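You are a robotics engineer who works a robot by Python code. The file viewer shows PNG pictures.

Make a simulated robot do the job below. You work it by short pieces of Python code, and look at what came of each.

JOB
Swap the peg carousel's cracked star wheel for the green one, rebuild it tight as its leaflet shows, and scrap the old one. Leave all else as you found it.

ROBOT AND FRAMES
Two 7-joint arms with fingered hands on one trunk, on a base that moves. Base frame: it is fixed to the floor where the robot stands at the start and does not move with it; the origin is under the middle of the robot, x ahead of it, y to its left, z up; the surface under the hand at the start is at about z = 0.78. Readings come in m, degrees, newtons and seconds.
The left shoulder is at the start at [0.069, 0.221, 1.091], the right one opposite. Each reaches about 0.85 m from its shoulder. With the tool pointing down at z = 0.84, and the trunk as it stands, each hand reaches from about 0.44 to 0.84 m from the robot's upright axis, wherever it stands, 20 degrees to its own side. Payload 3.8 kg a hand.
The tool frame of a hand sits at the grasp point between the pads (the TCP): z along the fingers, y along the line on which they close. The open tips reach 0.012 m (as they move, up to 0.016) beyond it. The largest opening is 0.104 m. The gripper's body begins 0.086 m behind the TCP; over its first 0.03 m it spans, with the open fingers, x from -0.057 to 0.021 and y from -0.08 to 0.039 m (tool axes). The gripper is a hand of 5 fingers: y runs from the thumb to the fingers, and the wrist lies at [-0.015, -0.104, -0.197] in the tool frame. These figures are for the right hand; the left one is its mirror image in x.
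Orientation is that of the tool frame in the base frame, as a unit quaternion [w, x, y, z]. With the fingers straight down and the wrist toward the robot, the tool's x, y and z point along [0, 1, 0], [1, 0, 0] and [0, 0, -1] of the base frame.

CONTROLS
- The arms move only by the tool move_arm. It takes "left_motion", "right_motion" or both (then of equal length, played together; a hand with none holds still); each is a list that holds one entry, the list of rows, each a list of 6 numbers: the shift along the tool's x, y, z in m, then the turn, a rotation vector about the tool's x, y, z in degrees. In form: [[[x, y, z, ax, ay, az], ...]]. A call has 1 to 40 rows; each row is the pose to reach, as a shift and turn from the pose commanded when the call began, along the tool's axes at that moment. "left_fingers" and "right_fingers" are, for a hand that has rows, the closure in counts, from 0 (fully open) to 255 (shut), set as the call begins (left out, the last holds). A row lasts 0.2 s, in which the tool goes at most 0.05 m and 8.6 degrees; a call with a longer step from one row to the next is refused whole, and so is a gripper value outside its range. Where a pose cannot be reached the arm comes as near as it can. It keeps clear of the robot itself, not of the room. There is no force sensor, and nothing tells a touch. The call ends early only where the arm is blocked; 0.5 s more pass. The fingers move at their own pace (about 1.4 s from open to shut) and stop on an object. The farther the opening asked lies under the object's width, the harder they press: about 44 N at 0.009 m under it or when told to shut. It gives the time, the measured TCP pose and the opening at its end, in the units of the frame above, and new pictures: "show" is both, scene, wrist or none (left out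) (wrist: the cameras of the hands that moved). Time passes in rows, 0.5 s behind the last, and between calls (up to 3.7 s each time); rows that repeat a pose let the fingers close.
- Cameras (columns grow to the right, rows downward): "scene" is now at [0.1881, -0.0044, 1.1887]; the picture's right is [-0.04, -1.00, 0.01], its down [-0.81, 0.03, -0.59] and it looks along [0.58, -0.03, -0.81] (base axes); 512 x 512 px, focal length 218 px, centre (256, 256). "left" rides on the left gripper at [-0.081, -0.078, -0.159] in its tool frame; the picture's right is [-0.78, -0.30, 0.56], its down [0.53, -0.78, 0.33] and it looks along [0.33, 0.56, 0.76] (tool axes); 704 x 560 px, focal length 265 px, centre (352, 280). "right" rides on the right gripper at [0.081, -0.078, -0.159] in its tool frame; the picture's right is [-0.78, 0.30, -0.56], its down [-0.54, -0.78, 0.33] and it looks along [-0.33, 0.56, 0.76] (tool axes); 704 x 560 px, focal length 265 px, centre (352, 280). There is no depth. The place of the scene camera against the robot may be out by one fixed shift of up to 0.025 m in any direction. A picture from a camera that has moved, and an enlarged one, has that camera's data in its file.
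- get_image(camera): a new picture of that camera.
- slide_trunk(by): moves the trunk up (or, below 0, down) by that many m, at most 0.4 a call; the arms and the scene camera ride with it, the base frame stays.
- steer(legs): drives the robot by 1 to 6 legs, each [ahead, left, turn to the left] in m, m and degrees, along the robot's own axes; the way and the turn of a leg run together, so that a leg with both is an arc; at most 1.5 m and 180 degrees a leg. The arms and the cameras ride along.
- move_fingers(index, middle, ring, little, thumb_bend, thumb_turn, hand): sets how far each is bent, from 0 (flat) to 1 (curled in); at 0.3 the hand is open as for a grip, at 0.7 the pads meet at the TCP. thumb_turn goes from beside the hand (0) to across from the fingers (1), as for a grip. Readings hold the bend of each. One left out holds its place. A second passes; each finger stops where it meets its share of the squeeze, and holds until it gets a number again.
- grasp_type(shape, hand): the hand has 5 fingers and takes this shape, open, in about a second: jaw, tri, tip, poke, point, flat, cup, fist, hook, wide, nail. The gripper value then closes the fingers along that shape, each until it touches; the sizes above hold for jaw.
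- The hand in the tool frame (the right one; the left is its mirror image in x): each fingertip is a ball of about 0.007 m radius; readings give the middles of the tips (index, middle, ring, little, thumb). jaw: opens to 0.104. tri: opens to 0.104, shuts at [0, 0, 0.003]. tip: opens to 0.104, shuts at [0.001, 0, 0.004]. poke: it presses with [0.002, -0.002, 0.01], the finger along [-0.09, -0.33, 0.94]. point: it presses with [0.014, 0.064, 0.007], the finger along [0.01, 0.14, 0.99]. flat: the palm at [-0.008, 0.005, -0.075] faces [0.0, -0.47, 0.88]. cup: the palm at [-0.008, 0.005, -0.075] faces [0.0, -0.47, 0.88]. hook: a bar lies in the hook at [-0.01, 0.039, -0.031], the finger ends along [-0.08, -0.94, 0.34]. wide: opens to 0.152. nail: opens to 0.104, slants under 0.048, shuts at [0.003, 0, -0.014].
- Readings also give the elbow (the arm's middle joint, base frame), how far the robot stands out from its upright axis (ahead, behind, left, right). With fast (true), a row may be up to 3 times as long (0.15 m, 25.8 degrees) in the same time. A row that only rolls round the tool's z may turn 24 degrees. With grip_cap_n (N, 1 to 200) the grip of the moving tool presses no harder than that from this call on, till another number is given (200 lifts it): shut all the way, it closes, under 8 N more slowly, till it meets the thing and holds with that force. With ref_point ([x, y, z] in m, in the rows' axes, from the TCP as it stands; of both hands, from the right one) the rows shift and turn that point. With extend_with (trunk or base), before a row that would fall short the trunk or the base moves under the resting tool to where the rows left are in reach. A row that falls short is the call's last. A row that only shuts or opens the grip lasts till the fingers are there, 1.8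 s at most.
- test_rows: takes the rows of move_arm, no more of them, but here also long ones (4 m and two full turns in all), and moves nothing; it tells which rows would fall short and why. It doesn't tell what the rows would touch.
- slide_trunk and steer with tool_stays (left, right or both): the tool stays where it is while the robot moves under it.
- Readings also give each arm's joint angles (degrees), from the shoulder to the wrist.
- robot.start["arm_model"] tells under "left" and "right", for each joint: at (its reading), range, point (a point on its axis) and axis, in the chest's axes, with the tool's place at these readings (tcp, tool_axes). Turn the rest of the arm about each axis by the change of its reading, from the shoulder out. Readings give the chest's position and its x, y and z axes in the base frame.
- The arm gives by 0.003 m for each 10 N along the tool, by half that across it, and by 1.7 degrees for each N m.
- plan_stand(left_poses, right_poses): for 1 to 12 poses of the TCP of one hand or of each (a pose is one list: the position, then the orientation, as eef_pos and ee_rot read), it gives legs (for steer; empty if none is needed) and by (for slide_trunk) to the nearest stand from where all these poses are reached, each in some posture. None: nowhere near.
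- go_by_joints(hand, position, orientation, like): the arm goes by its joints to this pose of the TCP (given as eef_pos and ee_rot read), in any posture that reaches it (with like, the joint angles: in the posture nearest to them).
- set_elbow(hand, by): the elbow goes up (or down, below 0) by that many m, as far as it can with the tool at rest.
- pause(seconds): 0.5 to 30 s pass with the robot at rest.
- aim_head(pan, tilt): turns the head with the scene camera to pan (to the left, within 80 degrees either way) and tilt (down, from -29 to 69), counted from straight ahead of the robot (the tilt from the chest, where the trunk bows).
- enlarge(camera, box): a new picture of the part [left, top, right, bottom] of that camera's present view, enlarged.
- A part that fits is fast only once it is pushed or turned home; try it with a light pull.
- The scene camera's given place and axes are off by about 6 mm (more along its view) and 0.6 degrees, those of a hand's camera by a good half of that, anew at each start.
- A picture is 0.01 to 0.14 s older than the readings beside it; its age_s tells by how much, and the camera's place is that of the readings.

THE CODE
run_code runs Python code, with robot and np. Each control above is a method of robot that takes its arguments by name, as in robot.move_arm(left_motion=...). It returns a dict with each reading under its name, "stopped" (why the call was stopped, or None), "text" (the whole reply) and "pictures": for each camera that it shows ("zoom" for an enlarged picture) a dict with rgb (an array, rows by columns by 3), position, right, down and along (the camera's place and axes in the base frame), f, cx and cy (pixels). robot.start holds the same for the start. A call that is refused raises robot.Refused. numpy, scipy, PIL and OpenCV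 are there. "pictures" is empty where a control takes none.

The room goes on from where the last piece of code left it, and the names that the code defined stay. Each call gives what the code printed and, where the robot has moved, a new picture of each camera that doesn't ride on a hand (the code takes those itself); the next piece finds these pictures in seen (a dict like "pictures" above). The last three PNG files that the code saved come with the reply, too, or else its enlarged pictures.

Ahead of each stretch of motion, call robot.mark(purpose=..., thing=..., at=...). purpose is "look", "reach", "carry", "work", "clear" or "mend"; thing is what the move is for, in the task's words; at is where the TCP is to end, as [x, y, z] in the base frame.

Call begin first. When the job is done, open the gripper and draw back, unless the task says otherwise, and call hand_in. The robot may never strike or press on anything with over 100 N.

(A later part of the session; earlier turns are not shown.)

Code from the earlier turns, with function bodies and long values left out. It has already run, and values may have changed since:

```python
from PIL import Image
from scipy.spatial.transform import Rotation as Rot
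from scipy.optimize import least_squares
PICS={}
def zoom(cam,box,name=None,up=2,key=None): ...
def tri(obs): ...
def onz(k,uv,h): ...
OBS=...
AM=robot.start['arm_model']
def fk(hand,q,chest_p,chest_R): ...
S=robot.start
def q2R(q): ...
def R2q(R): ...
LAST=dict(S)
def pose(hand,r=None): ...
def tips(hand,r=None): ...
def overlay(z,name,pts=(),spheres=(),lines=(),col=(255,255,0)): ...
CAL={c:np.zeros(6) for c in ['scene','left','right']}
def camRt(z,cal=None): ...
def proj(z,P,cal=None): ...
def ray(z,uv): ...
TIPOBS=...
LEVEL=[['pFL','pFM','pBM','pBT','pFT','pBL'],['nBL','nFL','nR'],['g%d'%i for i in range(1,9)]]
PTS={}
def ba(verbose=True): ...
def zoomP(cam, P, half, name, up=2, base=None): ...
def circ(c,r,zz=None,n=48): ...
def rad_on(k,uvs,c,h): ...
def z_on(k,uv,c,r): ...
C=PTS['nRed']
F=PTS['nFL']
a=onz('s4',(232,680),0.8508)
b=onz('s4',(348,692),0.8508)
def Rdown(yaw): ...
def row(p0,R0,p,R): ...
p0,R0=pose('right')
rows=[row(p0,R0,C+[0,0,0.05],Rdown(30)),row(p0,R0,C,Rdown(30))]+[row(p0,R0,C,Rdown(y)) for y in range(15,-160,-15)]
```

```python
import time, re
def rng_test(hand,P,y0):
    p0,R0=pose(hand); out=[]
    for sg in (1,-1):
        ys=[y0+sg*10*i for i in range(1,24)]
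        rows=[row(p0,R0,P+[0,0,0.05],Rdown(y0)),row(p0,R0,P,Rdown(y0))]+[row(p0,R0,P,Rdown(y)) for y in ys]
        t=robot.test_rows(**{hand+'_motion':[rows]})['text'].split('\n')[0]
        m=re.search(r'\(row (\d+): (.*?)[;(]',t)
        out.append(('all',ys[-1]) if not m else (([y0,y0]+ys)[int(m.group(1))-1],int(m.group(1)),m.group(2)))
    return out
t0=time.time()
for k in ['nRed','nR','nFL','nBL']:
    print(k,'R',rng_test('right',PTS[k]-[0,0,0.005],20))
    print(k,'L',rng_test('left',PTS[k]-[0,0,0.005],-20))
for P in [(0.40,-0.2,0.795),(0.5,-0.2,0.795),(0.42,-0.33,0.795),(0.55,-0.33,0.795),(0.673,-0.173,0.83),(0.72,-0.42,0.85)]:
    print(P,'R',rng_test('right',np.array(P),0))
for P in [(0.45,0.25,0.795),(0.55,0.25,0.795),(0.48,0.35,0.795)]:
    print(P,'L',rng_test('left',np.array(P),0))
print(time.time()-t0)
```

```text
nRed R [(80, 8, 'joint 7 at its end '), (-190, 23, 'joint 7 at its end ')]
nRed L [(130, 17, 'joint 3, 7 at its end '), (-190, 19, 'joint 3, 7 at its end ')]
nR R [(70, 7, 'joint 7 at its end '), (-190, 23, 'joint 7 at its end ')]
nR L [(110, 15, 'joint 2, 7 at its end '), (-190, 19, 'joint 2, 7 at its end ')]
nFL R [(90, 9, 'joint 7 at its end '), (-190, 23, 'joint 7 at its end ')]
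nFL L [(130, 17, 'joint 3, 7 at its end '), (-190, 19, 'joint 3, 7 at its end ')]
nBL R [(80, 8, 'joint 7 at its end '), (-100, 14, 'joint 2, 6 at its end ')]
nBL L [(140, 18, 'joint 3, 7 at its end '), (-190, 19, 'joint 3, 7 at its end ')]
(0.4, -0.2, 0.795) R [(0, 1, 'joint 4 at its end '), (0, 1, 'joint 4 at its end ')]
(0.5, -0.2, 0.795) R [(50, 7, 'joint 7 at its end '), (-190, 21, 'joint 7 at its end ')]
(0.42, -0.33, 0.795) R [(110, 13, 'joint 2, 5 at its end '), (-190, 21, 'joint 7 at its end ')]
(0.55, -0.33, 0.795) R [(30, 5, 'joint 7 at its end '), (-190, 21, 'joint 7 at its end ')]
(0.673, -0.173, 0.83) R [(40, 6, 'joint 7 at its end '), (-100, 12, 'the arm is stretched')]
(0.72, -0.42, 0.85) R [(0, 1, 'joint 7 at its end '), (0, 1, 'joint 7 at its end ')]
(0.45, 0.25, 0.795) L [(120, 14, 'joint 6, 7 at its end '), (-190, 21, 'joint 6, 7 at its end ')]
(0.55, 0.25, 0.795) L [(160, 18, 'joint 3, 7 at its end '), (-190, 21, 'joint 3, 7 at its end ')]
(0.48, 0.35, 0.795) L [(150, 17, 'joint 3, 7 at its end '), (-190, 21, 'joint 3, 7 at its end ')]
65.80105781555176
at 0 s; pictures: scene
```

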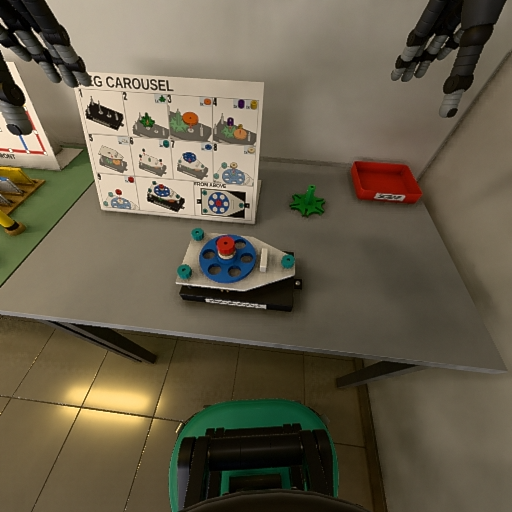

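```python
sc=dict(S['pictures']['scene']);sc['cam']='scene';sc['up']=1;PICS['S0']=sc
lf=dict(robot.get_image(camera='left')['pictures']['left']);lf['cam']='left';lf['up']=1;PICS['L0']=lf
rt=dict(robot.get_image(camera='right')['pictures']['right']);rt['cam']='right';rt['up']=1;PICS['R0']=rt
ZT=0.782
for n,uv in dict(front_l=(0,312),front_m=(256,342),front_r=(505,371),right_back=(412,173),back=(265,162),mat_front=(0,288),mat_back=(86,150),leafL=(101,210),leafR=(255,224),binFL=(358,199),binFR=(415,203)).items(): print(n,onz('S0',uv,ZT))
print('leaf top R',tri([('S0',(263.5,82)),('L0',(465,41)),('R0',(264,92))]))
print('leaf top L',tri([('S0',(74,71)),('L0',(246,217))]))
for n,uv in dict(a=(352,163),b=(407,165),c=(424,196),d=(362,190)).items(): print('bin rim',onz('S0',uv,ZT+0.04))
def ik(hand,p,R,q0,st=None):
    st=st or LAST
    cp=np.array(st['chest position']); cR=np.array(st['chest axes']).T
    rg=np.array(AM[hand]['range'])
    def f(q):
        a,b,_=fk(hand,q,cp,cR)
        return np.concatenate([(a-p)*1000,Rot.from_matrix(b@R.T).as_rotvec(degrees=True)*3,(q-q0)*0.01,(q-rg.mean(1))/(rg[:,1]-rg[:,0])*0.4])
    s=least_squares(f,np.clip(q0,rg[:,0]+.1,rg[:,1]-.1),bounds=(rg[:,0],rg[:,1]))
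    return s.x,np.linalg.norm(s.fun[:6]),fk(hand,s.x,cp,cR)[2]
for k in ['nRed','nFL','nBL','nR']:
    q=np.array(S['left_joint angles']); print(k)
    q,e,pts=ik('left',PTS[k],Rdown(0),q)
    for y in [20,40,20,0,-20,-50,-80,-110,-140,-160]:
        q,e,pts=ik('left',PTS[k]-[0,0,0.003],Rdown(y),q); 
        if y not in (20,-20): print(y,q.round(0),round(e,1),'elbow',pts[3].round(2),'wrist',pts[5].round(2))
```

```text
front_l [0.3784 0.4931 0.782 ]
front_m [ 0.3    -0.0068  0.782 ]
front_r [ 0.2322 -0.4414  0.782 ]
right_back [ 0.8173 -0.5529  0.782 ]
back [ 0.8917 -0.0662  0.782 ]
mat_front [0.4322 0.5257 0.782 ]
mat_back [0.9793 0.5653 0.782 ]
leafL [0.666  0.4023 0.782 ]
leafR [ 0.6001 -0.0185  0.782 ]
binFL [ 0.6921 -0.3279  0.782 ]
binFR [ 0.67   -0.4914  0.782 ]
leaf top R (array([ 0.747 , -0.04  ,  1.0453]), [1.4, 0.2, 1.6])
leaf top L (array([0.8027, 0.3656, 1.0478]), [3.7, 3.7])
bin rim [ 0.8148 -0.3324  0.822 ]
bin rim [ 0.8004 -0.5038  0.822 ]
bin rim [ 0.6523 -0.483   0.822 ]
bin rim [ 0.6821 -0.3197  0.822 ]
nRed
40 [ 102.   25.  -90.  119.   62. -115.  128.] 0.0 elbow [0.35 0.32 1.09] wrist [ 0.35 -0.01  1.09]
0 [103.  40. -90. 131.  54. -90.  91.] 0.0 elbow [0.31 0.39 1.09] wrist [0.34 0.06 1.09]
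-50 [ 98.  54. -85. 127.  73. -59.  28.] 0.0 elbow [0.27 0.44 1.08] wrist [0.39 0.13 1.09]
-80 [ 91.  51. -77. 117.  96. -61. -18.] 0.0 elbow [0.27 0.43 1.06] wrist [0.44 0.15 1.09]
-110 [ 88.  43. -73. 103. 111. -76. -52.] 0.0 elbow [0.3  0.4  1.04] wrist [0.49 0.14 1.09]
-140 [ 89.  32. -72.  91. 116. -95. -79.] 0.0 elbow [0.33 0.35 1.04] wrist [0.53 0.1  1.09]
-160 [  90.   25.  -73.   84.  116. -106.  -95.] 0.0 elbow [0.34 0.32 1.04] wrist [0.54 0.06 1.09]
nFL
40 [  95.   42.  -89.  135.   54. -115.  126.] 0.0 elbow [0.3  0.39 1.06] wrist [0.32 0.06 1.06]
0 [ 95.  60. -90. 144.  47. -86.  86.] 0.0 elbow [0.24 0.46 1.07] wrist [0.3  0.13 1.06]
-50 [ 93.  73. -86. 137.  74. -53.  18.] 0.0 elbow [0.18 0.49 1.07] wrist [0.35 0.21 1.06]
-80 [ 88.  69. -80. 126. 101. -57. -28.] 0.0 elbow [0.2  0.48 1.06] wrist [0.4  0.22 1.06]
-110 [ 86.  59. -76. 114. 114. -74. -61.] 0.0 elbow [0.24 0.46 1.05] wrist [0.46 0.21 1.06]
-140 [ 87.  48. -76. 103. 118. -92. -84.] 0.0 elbow [0.28 0.42 1.04] wrist [0.5  0.17 1.06]
-160 [  88.   42.  -77.   98.  117. -103.  -99.] 0.0 elbow [0.3  0.39 1.04] wrist [0.51 0.14 1.06]
nBL
40 [  83.   34.  -75.  116.   42. -115.  107.] 0.0 elbow [0.31 0.36 1.01] wrist [0.41 0.05 1.06]
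0 [ 82.  49. -74. 125.  44. -86.  72.] 0.0 elbow [0.27 0.42 1.02] wrist [0.39 0.12 1.06]
-50 [ 78.  57. -67. 117.  75. -61.   8.] 0.0 elbow [0.24 0.45 1.03] wrist [0.44 0.19 1.06]
-80 [ 75.  51. -62. 105.  96. -69. -34.] 0.0 elbow [0.26 0.43 1.01] wrist [0.49 0.21 1.06]
-110 [ 77.  42. -61.  90. 106. -87. -65.] 0.0 elbow [0.29 0.39 1.01] wrist [0.55 0.2  1.06]
-140 [  82.   31.  -64.   77.  107. -105.  -91.] 0.0 elbow [0.32 0.35 1.01] wrist [0.59 0.16 1.06]
-160 [  85.   25.  -67.   71.  105. -115. -108.] 0.0 elbow [0.34 0.32 1.02] wrist [0.6  0.13 1.06]
nR
40 [ 100.    2.  -93.  102.   63. -115.  135.] 0.0 elbow [0.36 0.2  1.08] wrist [ 0.33 -0.13  1.06]
0 [103.  15. -96. 117.  53. -93. 103.] 0.0 elbow [0.36 0.27 1.09] wrist [ 0.32 -0.06  1.06]
-50 [102.  31. -94. 120.  61. -59.  48.] 0.0 elbow [0.33 0.35 1.09] wrist [0.37 0.02 1.06]
-80 [ 95.  32. -87. 112.  85. -54.  -1.] 0.0 elbow [0.33 0.35 1.06] wrist [0.42 0.03 1.06]
-110 [ 89.  26. -79.  98. 103. -68. -43.] 0.0 elbow [0.34 0.32 1.03] wrist [0.47 0.02 1.06]
-140 [ 88.  15. -77.  83. 111. -87. -73.] 0.0 elbow [0.35 0.27 1.03] wrist [ 0.51 -0.02  1.06]
-160 [ 89.   8. -77.  74. 112. -99. -91.] 0.0 elbow [0.36 0.23 1.03] wrist [ 0.53 -0.05  1.06]
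at 0 s; pictures: none, as the robot has not moved
```

```python
CMD={h:[np.array(S[h+'_eef_pos']),Rdown(-0.05)] for h in ('left','right')}
LOG=[]
def yaw_of(R): return float(np.degrees(np.arctan2(R[1,1],R[0,1])))
def tilt_of(R): return np.degrees(R[:2,2])
def upd(r):
    global LAST
    LAST={k:v for k,v in r.items() if k!='pictures'}
    return r
def show(hand):
    p,R=pose(hand); c=CMD[hand]
    e=Rot.from_matrix(R@c[1].T).as_rotvec(degrees=True)
    print(hand,'t',LAST['time_s'],'p',p,'yaw %.1f'%yaw_of(R),'err mm',((p-c[0])*1000).round(1),'deg',e.round(2),'gap',LAST[hand+'_finger_gap'],'STOP '+str(LAST['stopped']) if LAST['stopped'] else '')
def wp(p,R=None,v=0.04,w=8.0): return dict(p=np.array(p,float),R=(Rdown(R) if np.isscalar(R) else R),v=v,w=w)
def plan(hand,wps,smooth=2.0):
    """poses (one per row) through the waypoints, corners rounded over `smooth` rows"""
    p0,R0=CMD[hand]; T=[0.];Ps=[p0];Rs=[R0]
    for w in wps:
        R=w['R'] if w['R'] is not None else Rs[-1]
        dt=max(np.linalg.norm(w['p']-Ps[-1])/w['v'],np.degrees(Rot.from_matrix(Rs[-1].T@R).magnitude())/w['w'],1e-3)
        T.append(T[-1]+dt);Ps.append(w['p']);Rs.append(R)
    from scipy.spatial.transform import Slerp
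    T=np.array(T);Ps=np.array(Ps); n=max(1,int(np.ceil(T[-1]+smooth-1e-6))); T=T*(n-smooth)/T[-1] if n>smooth else T
    sl=Slerp(T,Rot.from_matrix(np.array(Rs))); out=[]
    for i in range(1,n+1):
        ts=np.clip(i-np.linspace(0,smooth,21),0,T[-1])
        out.append((np.array([np.interp(ts,T,Ps[:,j]).mean() for j in range(3)]),sl(ts).mean().as_matrix()))
    out[-1]=(Ps[-1],Rs[-1])
    return out
def rows_of(hand,poses):
    p0,R0=CMD[hand]; return [row(p0,R0,p,R) for p,R in poses]
def run(left=None,right=None,lf=None,rf=None,cap=None,quiet=False):
    P={h:list(x) for h,x in (('left',left),('right',right)) if x is not None}
    n=max(len(x) for x in P.values())
    for h in P: P[h]+= [P[h][-1]]*(n-len(P[h]))
    k=0
    while k<n:
        m=min(40,n-k); kw={}
        for h in P: kw[h+'_motion']=[rows_of(h,P[h][k:k+m])]
        if lf is not None: kw['left_fingers']=int(lf)
        if rf is not None: kw['right_fingers']=int(rf)
        if cap is not None: kw['grip_cap_n']=cap
        r=upd(robot.move_arm(**kw))
        for h in P: CMD[h]=list(P[h][k+m-1]); LOG.append((h,CMD[h],LAST))
        if r['stopped']:
            print('STOPPED',r['text']); 
            for h in P: show(h); CMD[h]=list(pose(h))
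            raise RuntimeError('stopped')
        k+=m
    if not quiet:
        for h in P: show(h)
    return r
def go(hand,wps,f=None,cap=None,smooth=2.0,quiet=False):
    return run(**{hand:plan(hand,wps,smooth),hand[0]+'f':f},cap=cap,quiet=quiet)
def grip(hand,f,cap=None,quiet=False):
    return run(**{hand:[tuple(CMD[hand])],hand[0]+'f':f},cap=cap,quiet=quiet)
def test(hand,poses):
    print(robot.test_rows(**{hand+'_motion':[rows_of(hand,poses)]})['text'].split('\n')[0])
def full(cam,name=None,up=1):
    z=dict(robot.get_image(camera=cam)['pictures'][cam]); z['cam']=cam; z['up']=up; z['st']=LAST
    if name:
        PICS[name]=z; im=Image.fromarray(z['rgb']); im.resize((int(im.width*up),int(im.height*up)),Image.BICUBIC).save(name+'.png')
    return z
def mark(p,t,at): robot.mark(purpose=p,thing=t,at=[float(x) for x in at])
mark('reach','red nut',PTS['nRed']-[0,0,0.002])
r=upd(robot.grasp_type(shape='tri',hand='left')); print(r['text'])
full('left','a')
```

```text
time_s: 0.9
left_eef_pos: [0.4646, 0.1964, 1.1143]
left_ee_rot: [0.0, 0.708, 0.707, -0.001]
left_finger_gap: 0.102
left_shape: tri
left_bend: [0.31, 0.3, 0.92, 0.92, 0.3, 0.97]
left_fingertips: [[-0.0088, 0.0578, 0.0036], [0.0091, 0.0594, 0.0041], [0.0257, -0.0069, -0.0502], [0.037, -0.009, -0.0558], [0.0004, -0.0586, 0.0016]]
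left_joint angles: [92.9, 49.5, -37.1, 119.5, 70.9, -115.2, 52.2]
left_elbow: [0.2752, 0.4331, 1.0837]
right_eef_pos: [0.5122, -0.217, 1.1077]
right_ee_rot: [0.001, 0.708, 0.707, 0.0]
right_finger_gap: 0.1037
right_shape: jaw
right_bend: [0.3, 0.3, 0.3, 0.3, 0.3, 0.97]
right_fingertips: [[0.0056, 0.058, 0.0029], [-0.011, 0.0589, 0.0033], [-0.0282, 0.0594, 0.0002], [-0.0434, 0.0565, -0.0189], [-0.0006, -0.0592, 0.0022]]
right_joint angles: [92.8, 49.8, -40.2, 110.9, -113.2, 109.3, -135.5]
right_elbow: [0.2725, -0.4351, 1.0823]
trunk travel left (down, up): [-0.175, 0.281]
robot x, y, heading: [-0.0009, 0.0016, -0.1]
stands out: [0.589, 0.324, 0.511, 0.512]
chest position: [0.0298, -0.0006, 1.0983]
chest axes: [[0.9785, 0.0, -0.2062], [0.0, 1.0, 0.0], [0.2062, 0.0, 0.9785]]
head pan, tilt: [-2.4, 42.3]
at 1 s; pictures: scene, a.png
```

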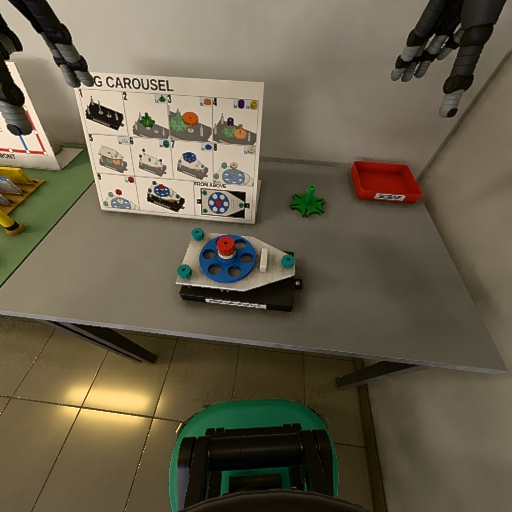

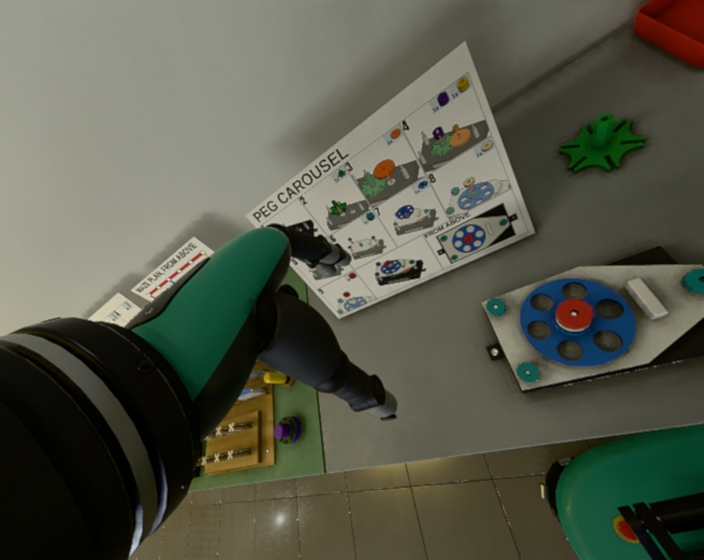

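```python
go('left',[wp([0.452,0.10,1.0],-70)],f=120)
print(LAST['left_fingertips'],LAST['left_bend'],LAST['left_joint angles'],LAST['chest position'])
full('left','L1')
z=zoomP('left',[0.44,0.025,0.86],0.12,'l2')
overlay(z,'l2',pts=[PTS[k] for k in PTS])
```

```text
left t 3.5 p [0.4508 0.0997 0.9989] yaw -70.0 err mm [-1.2 -0.3 -1.1] deg [0.09 0.13 0.04] gap 0.0551 
[[-0.007, 0.0352, 0.0037], [0.0089, 0.0353, 0.0039], [0.0249, -0.0069, -0.0554], [0.0371, -0.008, -0.0627], [0.0011, -0.0356, 0.0035]] [0.48, 0.48, 0.95, 0.96, 0.49, 1.0] [75.6, 48.4, -40.9, 116.9, 92.3, -86.6, -8.3] [0.0289, 0.001, 1.1002]
at 4 s; pictures: scene, L1.png, l2.png
```

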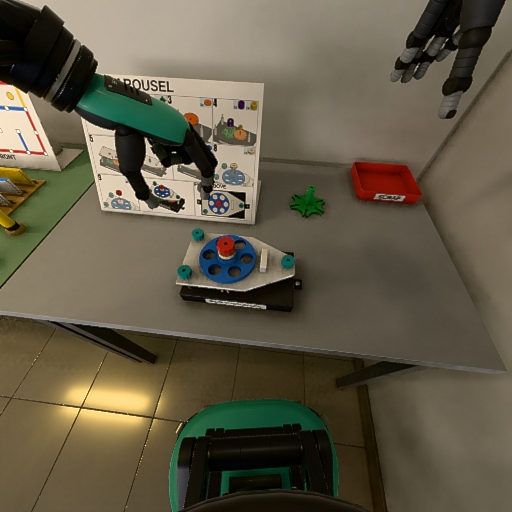

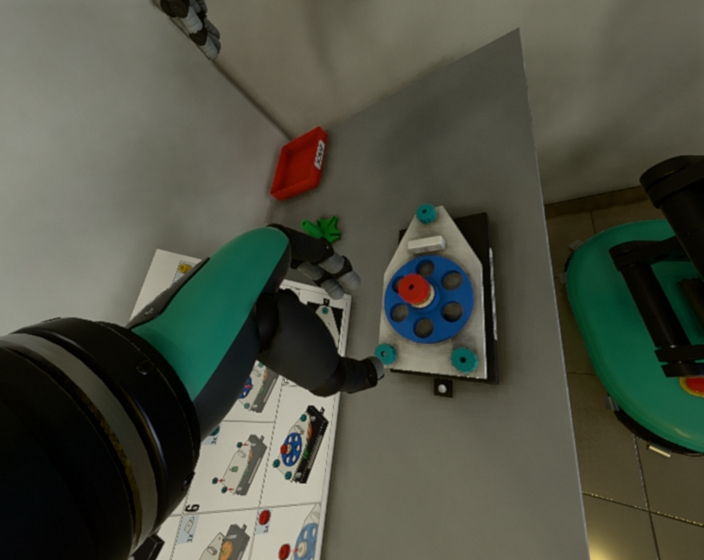

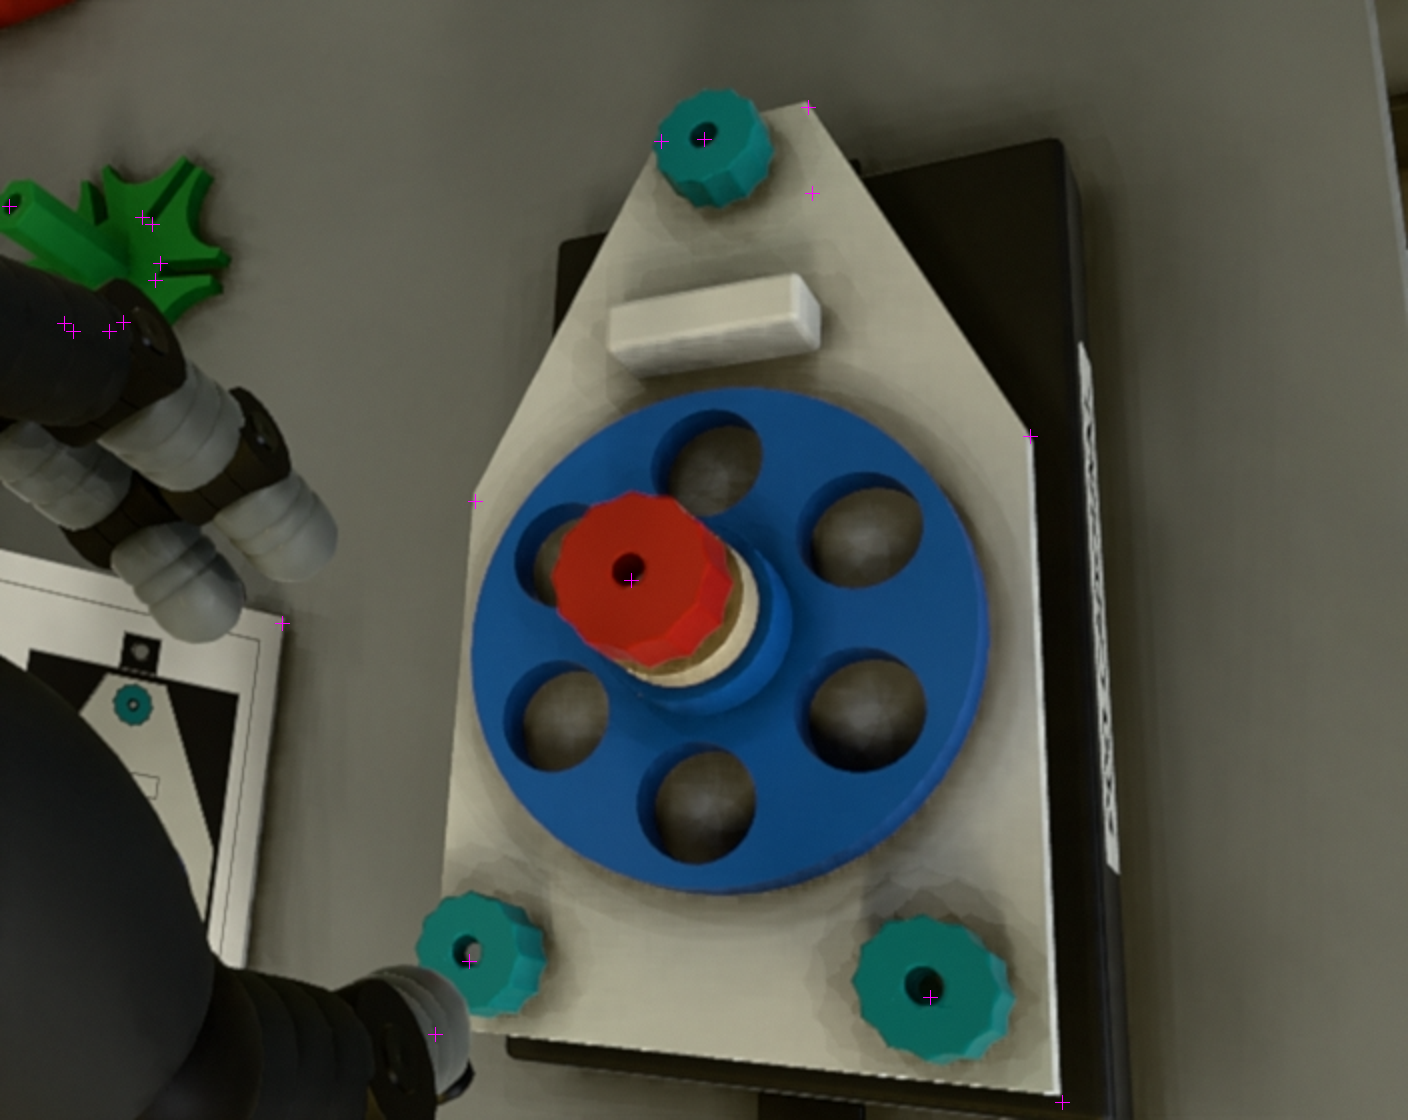

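```python
def add(name,**kw):
    for k,uv in kw.items(): OBS.setdefault(k,[]).append((name,uv))
VOFF={}
def vkey(z): return (z['cam'],)+tuple(np.round(z['position'],4))
def camRt(z,cal=None,voff=None):
    c=(cal or CAL)[z['cam']]+(VOFF if voff is None else voff).get(vkey(z),0)
    if '_R' not in z:
        R=np.stack([z['right'],z['down'],z['along']],1); u,_,vt=np.linalg.svd(R); z['_R']=u@vt
    R=z['_R']
    return R@Rot.from_rotvec(c[:3]).as_matrix(), z['position']+R@c[3:]
def proj(z,P,cal=None,voff=None):
    R,t=camRt(z,cal,voff); d=(np.asarray(P)-t)@R
    return np.stack([z['cx']+z['f']*d[...,0]/d[...,2], z['cy']+z['f']*d[...,1]/d[...,2]],-1)*z.get('up',1)
def ba(verbose=1):
    keys=list(OBS); cams=['scene','left','right']
    byv={}
    for i,k in enumerate(keys):
        for n,uv in OBS[k]: byv.setdefault(n,[]).append((i,uv))
    vks=sorted({vkey(PICS[n]) for n in byv})
    P0=[PTS[k] if k in PTS else (tri(OBS[k])[0] if len(OBS[k])>1 else onz(*OBS[k][0],0.85)) for k in keys]
    x0=np.concatenate([CAL[c] for c in cams]+P0+[VOFF.get(v,np.zeros(6)) for v in vks]); n1=18+3*len(keys)
    def f(x):
        cal={c:x[6*i:6*i+6] for i,c in enumerate(cams)}; PP=x[18:n1].reshape(-1,3); P=dict(zip(keys,PP)); r=[]
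        vo=dict(zip(vks,x[n1:].reshape(-1,6)))
        for n,L in byv.items():
            z=PICS[n]; r.append(((proj(z,PP[[i for i,_ in L]],cal,vo)-np.array([uv for _,uv in L]))/(z['f']*z['up'])/0.001).ravel())
        for n,h,uvs in TIPOBS:
            z=PICS[n]; T=tips(h,z['st'])
            r.append(((proj(z,T,cal,{})-np.array(uvs))/(z['f']*z['up'])/0.008).ravel())
        for L in LEVEL:
            zz=np.array([P[k][2] for k in L]); r.append((zz-zz.mean())/0.0002)
        r.append(cal['scene']/np.array([.01]*3+[.02]*3))
        for c in cams[1:]: r.append(cal[c]/np.array([.005]*3+[.002,.002,.003]))
        r.append((x[n1:].reshape(-1,6)/np.array([.001]*3+[.0003]*3)).ravel())
        return np.concatenate(r)
    s=least_squares(f,x0,x_scale=0.001,loss='soft_l1',f_scale=2)
    for i,c in enumerate(cams): CAL[c]=s.x[6*i:6*i+6]
    PTS.update(zip(keys,s.x[18:n1].reshape(-1,3))); VOFF.update(zip(vks,s.x[n1:].reshape(-1,6)))
    sd=np.sqrt(np.diag(np.linalg.pinv(s.jac.T@s.jac)))
    if verbose:
        print('cost',round(s.cost,1),len(s.fun))
        for i,c in enumerate(cams): print(c,np.degrees(CAL[c][:3]).round(2),(CAL[c][3:]*1000).round(2),'sd',np.degrees(sd[6*i:6*i+3]).round(2),(sd[6*i+3:6*i+6]*1000).round(2))
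        for i,k in enumerate(keys):
            e=max(np.linalg.norm(proj(PICS[n],PTS[k])-uv) for n,uv in OBS[k])
            if not re.match(r'g\d',k) and (verbose>1 or k[0] in 'ns' or e>3): print(k,PTS[k],(sd[18+3*i:21+3*i]*1000).round(1),'maxres %.1f'%e)
        if verbose>1:
            for v in vks: print(v[0],np.degrees(VOFF[v][:3]).round(2),(VOFF[v][3:]*1000).round(2))
add('l2',nRed=(628,570),nR=(703,134),nFL=(924,986),nBL=(467,952),pFT=(806,101),pFM=(1029,431),pBM=(474,496),pFL=(1057,1094),leaf=(283,618),gTop=(11,204))
ba()
C=PTS['nRed'].copy()
go('left',[wp(C+[0.001,0.008,0.045],-130),wp(C+[0,0,0.025],-150,v=0.015)])
print(LAST['left_joint angles'])
z=zoomP('left',[0.44,0.025,0.87],0.12,'l3')
overlay(z,'l3',pts=[PTS[k] for k in PTS])
```

```text
cost 14.7 223
scene [-0.32  0.59 -0.  ] [ -9.48 -14.46  -7.45] sd [0.16 0.15 0.12] [1.36 1.08 0.75]
left [-0.28 -0.05  0.29] [ 0.18  1.9  -5.01] sd [0.14 0.1  0.13] [0.59 0.84 0.75]
right [-0.04 -0.1   0.14] [-1.52  1.03  0.14] sd [0.17 0.19 0.14] [0.99 0.95 1.1 ]
nBL [0.4956 0.1039 0.8715] [0.8 0.5 1.4] maxres 0.7
nFL [0.407  0.1178 0.8715] [0.6 0.5 1.4] maxres 1.4
nR [ 0.4225 -0.0716  0.8714] [0.7 0.8 1.4] maxres 0.6
nRed [0.4406 0.0418 0.902 ] [0.7 0.6 1.4] maxres 1.2
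scR [ 0.4171 -0.1033  0.789 ] [0.9 1.  2.1] maxres 0.5
left t 6.4 p [0.4412 0.0398 0.9273] yaw -149.8 err mm [ 0.6 -2.   0.3] deg [-0.1   0.06  0.16] gap 0.0551 
[87.6, 26.1, -65.5, 86.9, 114.4, -105.8, -82.7]
at 6 s; pictures: scene, l3.png
```

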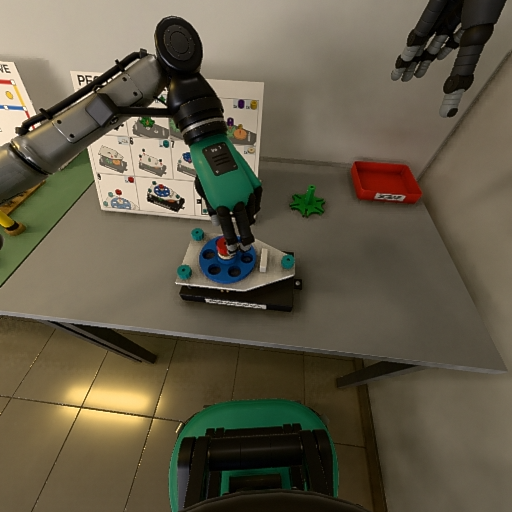

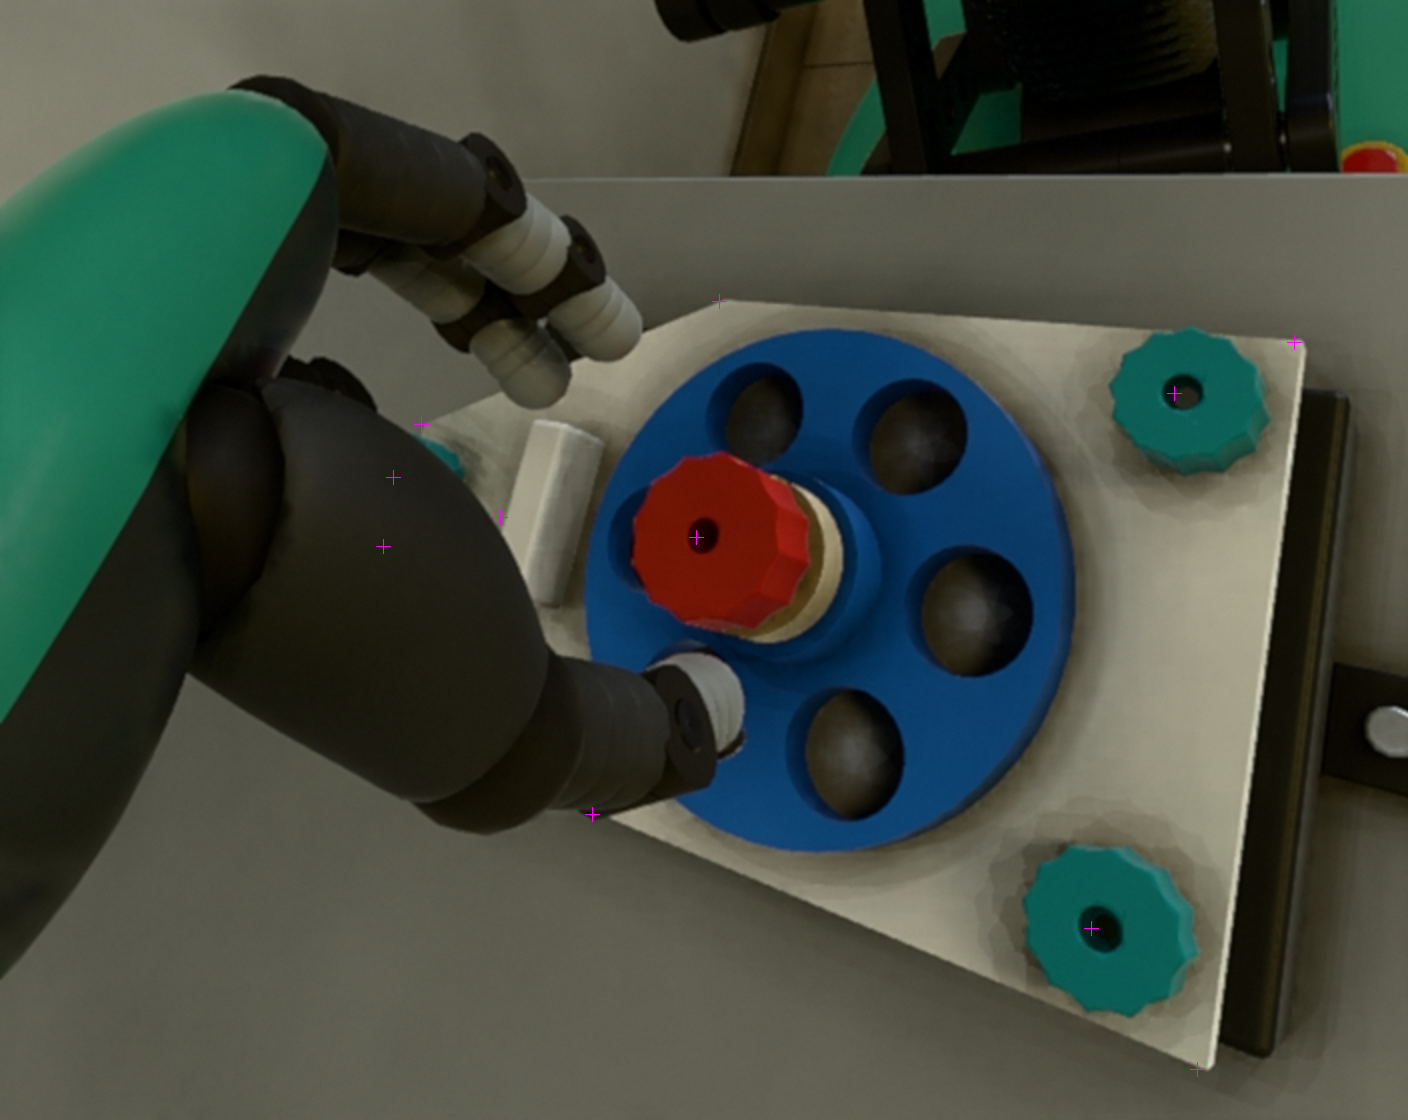

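```python
r=robot.get_image(camera='left'); print(r.keys()); print(r['text'])
print(r['pictures']['left']['position'],PICS['l3']['position'])
p,R=pose('left'); print('cam in tool',R.T@(PICS['l3']['position']-p))
for n in ['l0','l2']:
    p,R=pose('left',PICS[n]['st']); print(R.T@(PICS[n]['position']-p), R.T@PICS[n]['along'])
add('l3',nRed=(703,535),nFL=(1183,391),nBL=(1100,928),pFL=(1305,340),pBL=(1208,1069),pFM=(727,299))
ba(2)
```

```text
dict_keys(['stopped', 'text', 'taken', 'pictures'])
taken
[0.4686 0.1501 1.0846] [0.4686 0.1501 1.0846]
cam in tool [-0.0815 -0.0788 -0.1575]
[-0.0813 -0.0799 -0.1582] [0.3354 0.5555 0.7609]
[-0.0812 -0.0781 -0.1594] [0.3367 0.5546 0.761 ]
cost 17.5 241
scene [-0.31  0.63  0.05] [-10.19 -14.37  -7.37] sd [0.16 0.14 0.11] [1.22 1.06 0.7 ]
left [-0.24 -0.1   0.33] [ 0.06  2.53 -4.97] sd [0.13 0.09 0.12] [0.53 0.71 0.64]
right [-0.05 -0.11  0.21] [-1.63  0.88 -0.09] sd [0.17 0.18 0.13] [1.   0.93 1.02]
pFL [0.3926 0.136  0.8523] [0.4 0.4 1.2] maxres 1.5
pFM [0.373  0.0123 0.8522] [0.4 0.5 1.2] maxres 3.3
pBM [ 0.496  -0.0068  0.8523] [0.5 0.5 1.2] maxres 1.3
pBT [ 0.4379 -0.0892  0.8523] [0.6 0.6 1.2] maxres 0.7
pFT [ 0.4025 -0.0834  0.8522] [0.6 0.7 1.2] maxres 2.2
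nBL [0.4958 0.1045 0.8713] [0.4 0.4 1.1] maxres 0.7
nFL [0.4072 0.1185 0.8713] [0.4 0.3 1.1] maxres 1.4
nR [ 0.4226 -0.071   0.8713] [0.5 0.6 1.1] maxres 0.7
nRed [0.4407 0.0425 0.9021] [0.4 0.4 1. ] maxres 1.0
scR [ 0.4171 -0.1026  0.7887] [0.7 0.8 1.7] maxres 0.5
leaf [ 0.5971 -0.0164  0.7866] [0.9 0.6 1.7] maxres 1.4
gTop [ 0.6722 -0.1722  0.8424] [1.4 1.  1.7] maxres 0.6
pBL [0.5151 0.1165 0.8522] [0.5 0.4 1.2] maxres 0.2
left [-0.04  0.03 -0.01] [ 0.2   0.2  -0.14]
left [0.03 0.02 0.02] [ 0.06 -0.09 -0.02]
left [-0.02 -0.04 -0.  ] [-0.17  0.08  0.07]
right [ 0.01 -0.    0.01] [-0.02 -0.04 -0.01]
scene [ 0.01 -0.   -0.  ] [-0.01 -0.05 -0.01]
at 6 s; pictures: none, as the robot has not moved
```

```python
def fkst(hand,st):
    return fk(hand,st[hand+'_joint angles'],np.array(st['chest position']),np.array(st['chest axes']).T)[:2]
cl=np.array([-0.0813,-0.0783,-0.159])
for n in ['l0','l2','l3']:
    z=PICS[n]; st=z['st']; p,R=pose('left',st); pf,Rf=fkst('left',st)
    print(n,'read',p,'fk',pf,'cam',z['position']-R@cl, 'Rcam in tool',Rot.from_matrix(R.T@z['_R']).as_rotvec(degrees=True),Rot.from_matrix(Rf.T@z['_R']).as_rotvec(degrees=True), st['chest position'],st['robot x, y, heading'])
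print([c[1][0] for c in LOG])
r=robot.get_image(camera='right'); print({k:v for k,v in r['pictures']['right'].items() if k!='rgb'}, LAST['right_eef_pos'])
r=robot.get_image(camera='scene'); print({k:v for k,v in r['pictures']['scene'].items() if k!='rgb'})
```

```text
l0 read [0.4647 0.1964 1.1143] fk [0.4636 0.1954 1.1132] cam [0.4631 0.1964 1.1135] Rcam in tool [ -38.6793  -38.5125 -143.73  ] [ -38.4652  -38.4953 -143.7288] [0.0298, -0.0006, 1.0983] [-0.0009, 0.0016, -0.1]
l2 read [0.4508 0.0997 0.9989] fk [0.4502 0.1009 0.9997] cam [0.4509 0.0996 0.9993] Rcam in tool [ -38.7882  -38.3628 -143.6538] [ -38.6096  -38.5008 -143.5801] [0.0289, 0.001, 1.1002] [-0.0009, 0.0016, -0.1]
l3 read [0.4412 0.0398 0.9273] fk [0.4394 0.0395 0.9275] cam [0.4416 0.0402 0.9258] Rcam in tool [ -38.5706  -38.6769 -143.5789] [ -38.6678  -38.5852 -143.6169] [0.0293, -0.0008, 1.0997] [-0.0009, 0.0016, -0.1]
[array([0.452, 0.1  , 1.   ]), array([0.4406, 0.0418, 0.927 ])]
{'position': array([ 0.4335, -0.1351,  1.2666]), 'right': array([ 0.296 , -0.7759,  0.5571]), 'down': array([-0.7766, -0.5351, -0.3326]), 'along': array([ 0.5561, -0.3342, -0.761 ]), 'f': 265.3, 'cx': 352.0, 'cy': 280.0, 'age_s': 0.063} [0.5121, -0.2171, 1.1079]
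{'position': array([ 0.1879, -0.0045,  1.1891]), 'right': array([-0.0407, -0.9991,  0.0085]), 'down': array([-0.81  ,  0.028 , -0.5858]), 'along': array([ 0.5851, -0.0307, -0.8104]), 'f': 217.7, 'cx': 256.0, 'cy': 256.0, 'age_s': 0.083}
at 6 s; pictures: none, as the robot has not moved
```

```python
CT={}
def cam_in_tool(hand,names):
    ps=[];Rs=[]
    for n in names:
        z=PICS[n];camRt(z);p,R=pose(hand,z['st']); ps.append(R.T@(z['position']-p)); Rs.append(R.T@z['_R'])
    return np.mean(ps,0),Rot.from_matrix(np.array(Rs)).mean().as_matrix()
CT['left']=(np.array([-0.0813,-0.0784,-0.1588]),cam_in_tool('left',['l0','l2','l3'])[1])
CT['right']=(np.array([0.0813,-0.0784,-0.1588]),cam_in_tool('right',['r0'])[1])
def tool_of(z):
    camRt(z); c,Rc=CT[z['cam']]; R=z['_R']@Rc.T; return z['position']-R@c,R
ERR=[]
def now(hand,say=True):
    z=full(hand); p,R=tool_of(z); c=CMD[hand]
    e=Rot.from_matrix(R@c[1].T).as_rotvec(degrees=True)
    ERR.append((hand,c[0].copy(),yaw_of(c[1]),p-c[0],e,pose(hand)[0]-c[0]))
    if say: print('  cam pose',p,'yaw %.2f'%yaw_of(R),'err',((p-c[0])*1000).round(1),e.round(2))
    return p,R,z
C=PTS['nRed'].copy()
go('left',[wp(C+[-0.0002,0.0012,-0.002],-150,v=0.012)])
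p,R,b=now('left')
print('nut in tool',R.T@(C-p))
z=zoomP('left',C,0.05,'l4',base=b)
overlay(z,'l4',pts=[C],lines=[circ(C,0.016)])
z=zoomP('scene',C,0.05,'a')
overlay(z,'a',pts=[C],lines=[circ(C,0.016)],spheres=[(P,0.007) for P in (p+np.array(LAST['left_fingertips'])@R.T)[[0,1,4]]])
```

```text
left t 7.6 p [0.4399 0.0433 0.899 ] yaw -149.7 err mm [-0.6 -0.4 -1.1] deg [-0.1   0.06  0.25] gap 0.0551 
  cam pose [0.4396 0.0436 0.8993] yaw -149.78 err [-0.9 -0.1 -0.8] [-0.07  0.12  0.22]
nut in tool [ 0.0015 -0.0004 -0.0028]
at 8 s; pictures: scene, l4.png, a.png
```

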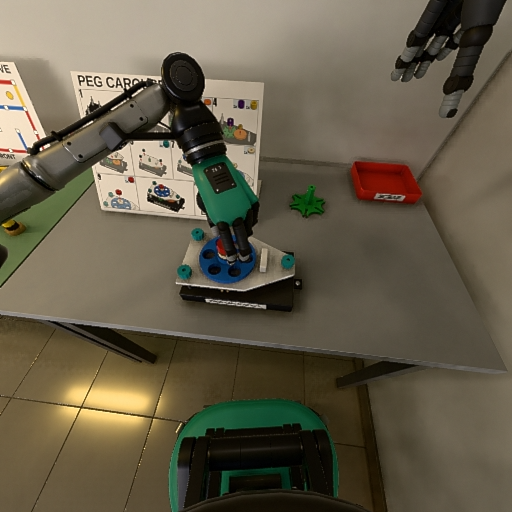

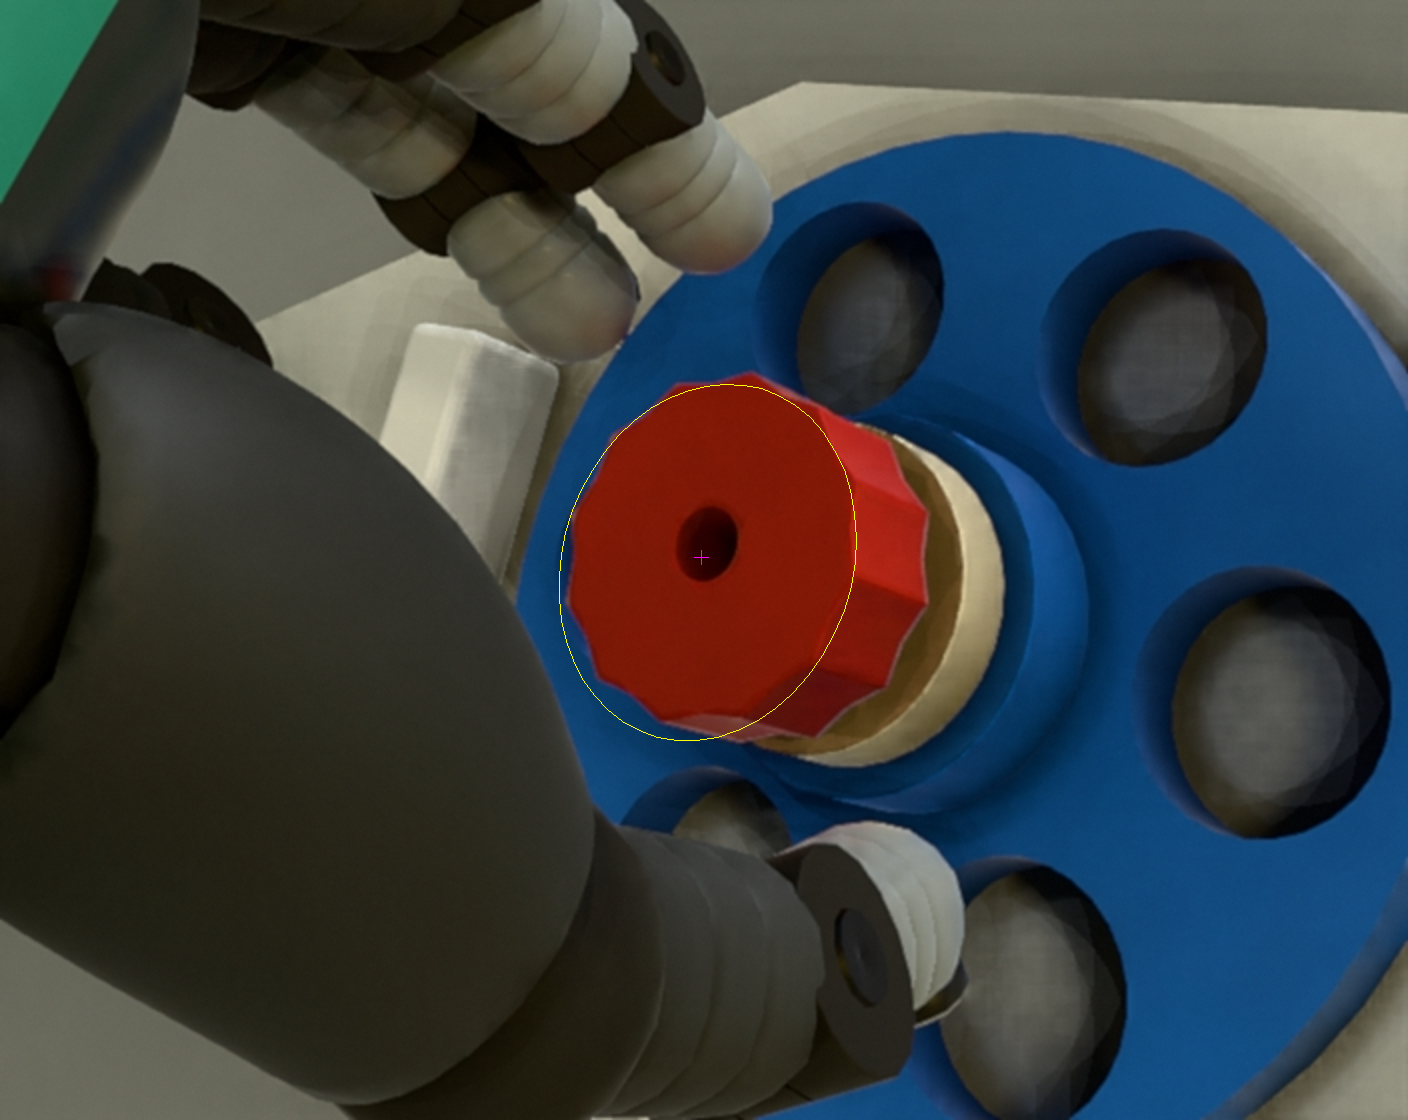

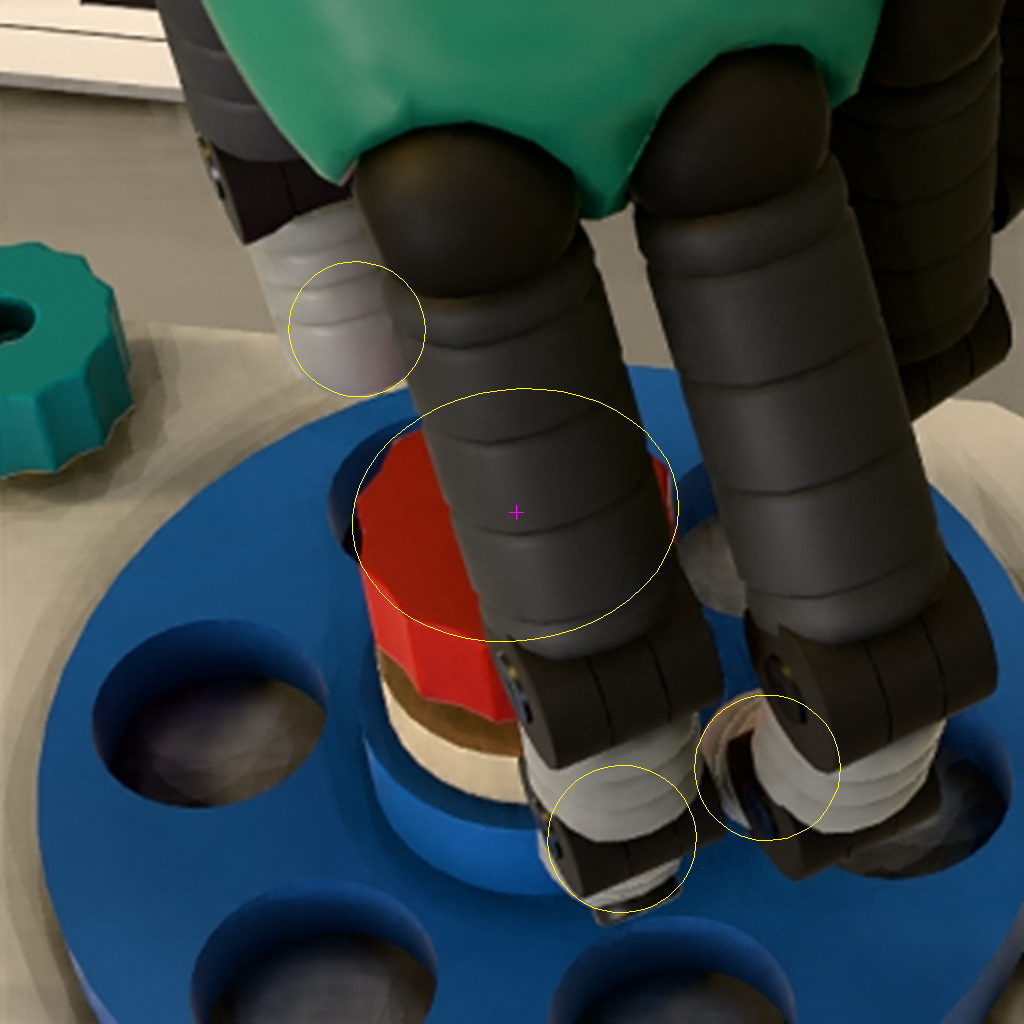

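```python
add('l4',nRed=(707,544),pFM=(803,82))
mark('work','red nut',C-[0,0,0.002])
grip('left',255,cap=30)
print(LAST['left_fingertips'],LAST['left_bend'])
p,R,b=now('left')
z=zoomP('left',C,0.04,'l5',base=b)
```

```text
left t 9.3 p [0.4389 0.0425 0.8993] yaw -149.7 err mm [-1.6 -1.2 -0.8] deg [-0.1   0.06  0.25] gap 0.0258 
[[-0.0089, 0.0178, 0.0042], [0.0083, 0.0191, 0.0032], [0.0249, -0.0069, -0.0554], [0.0371, -0.008, -0.0627], [-0.0001, -0.0218, 0.003]] [0.62, 0.61, 0.95, 0.96, 0.59, 1.0]
  cam pose [0.4397 0.0433 0.8988] yaw -149.85 err [-0.8 -0.4 -1.3] [0.02 0.02 0.15]
at 9 s; pictures: scene, l5.png
```

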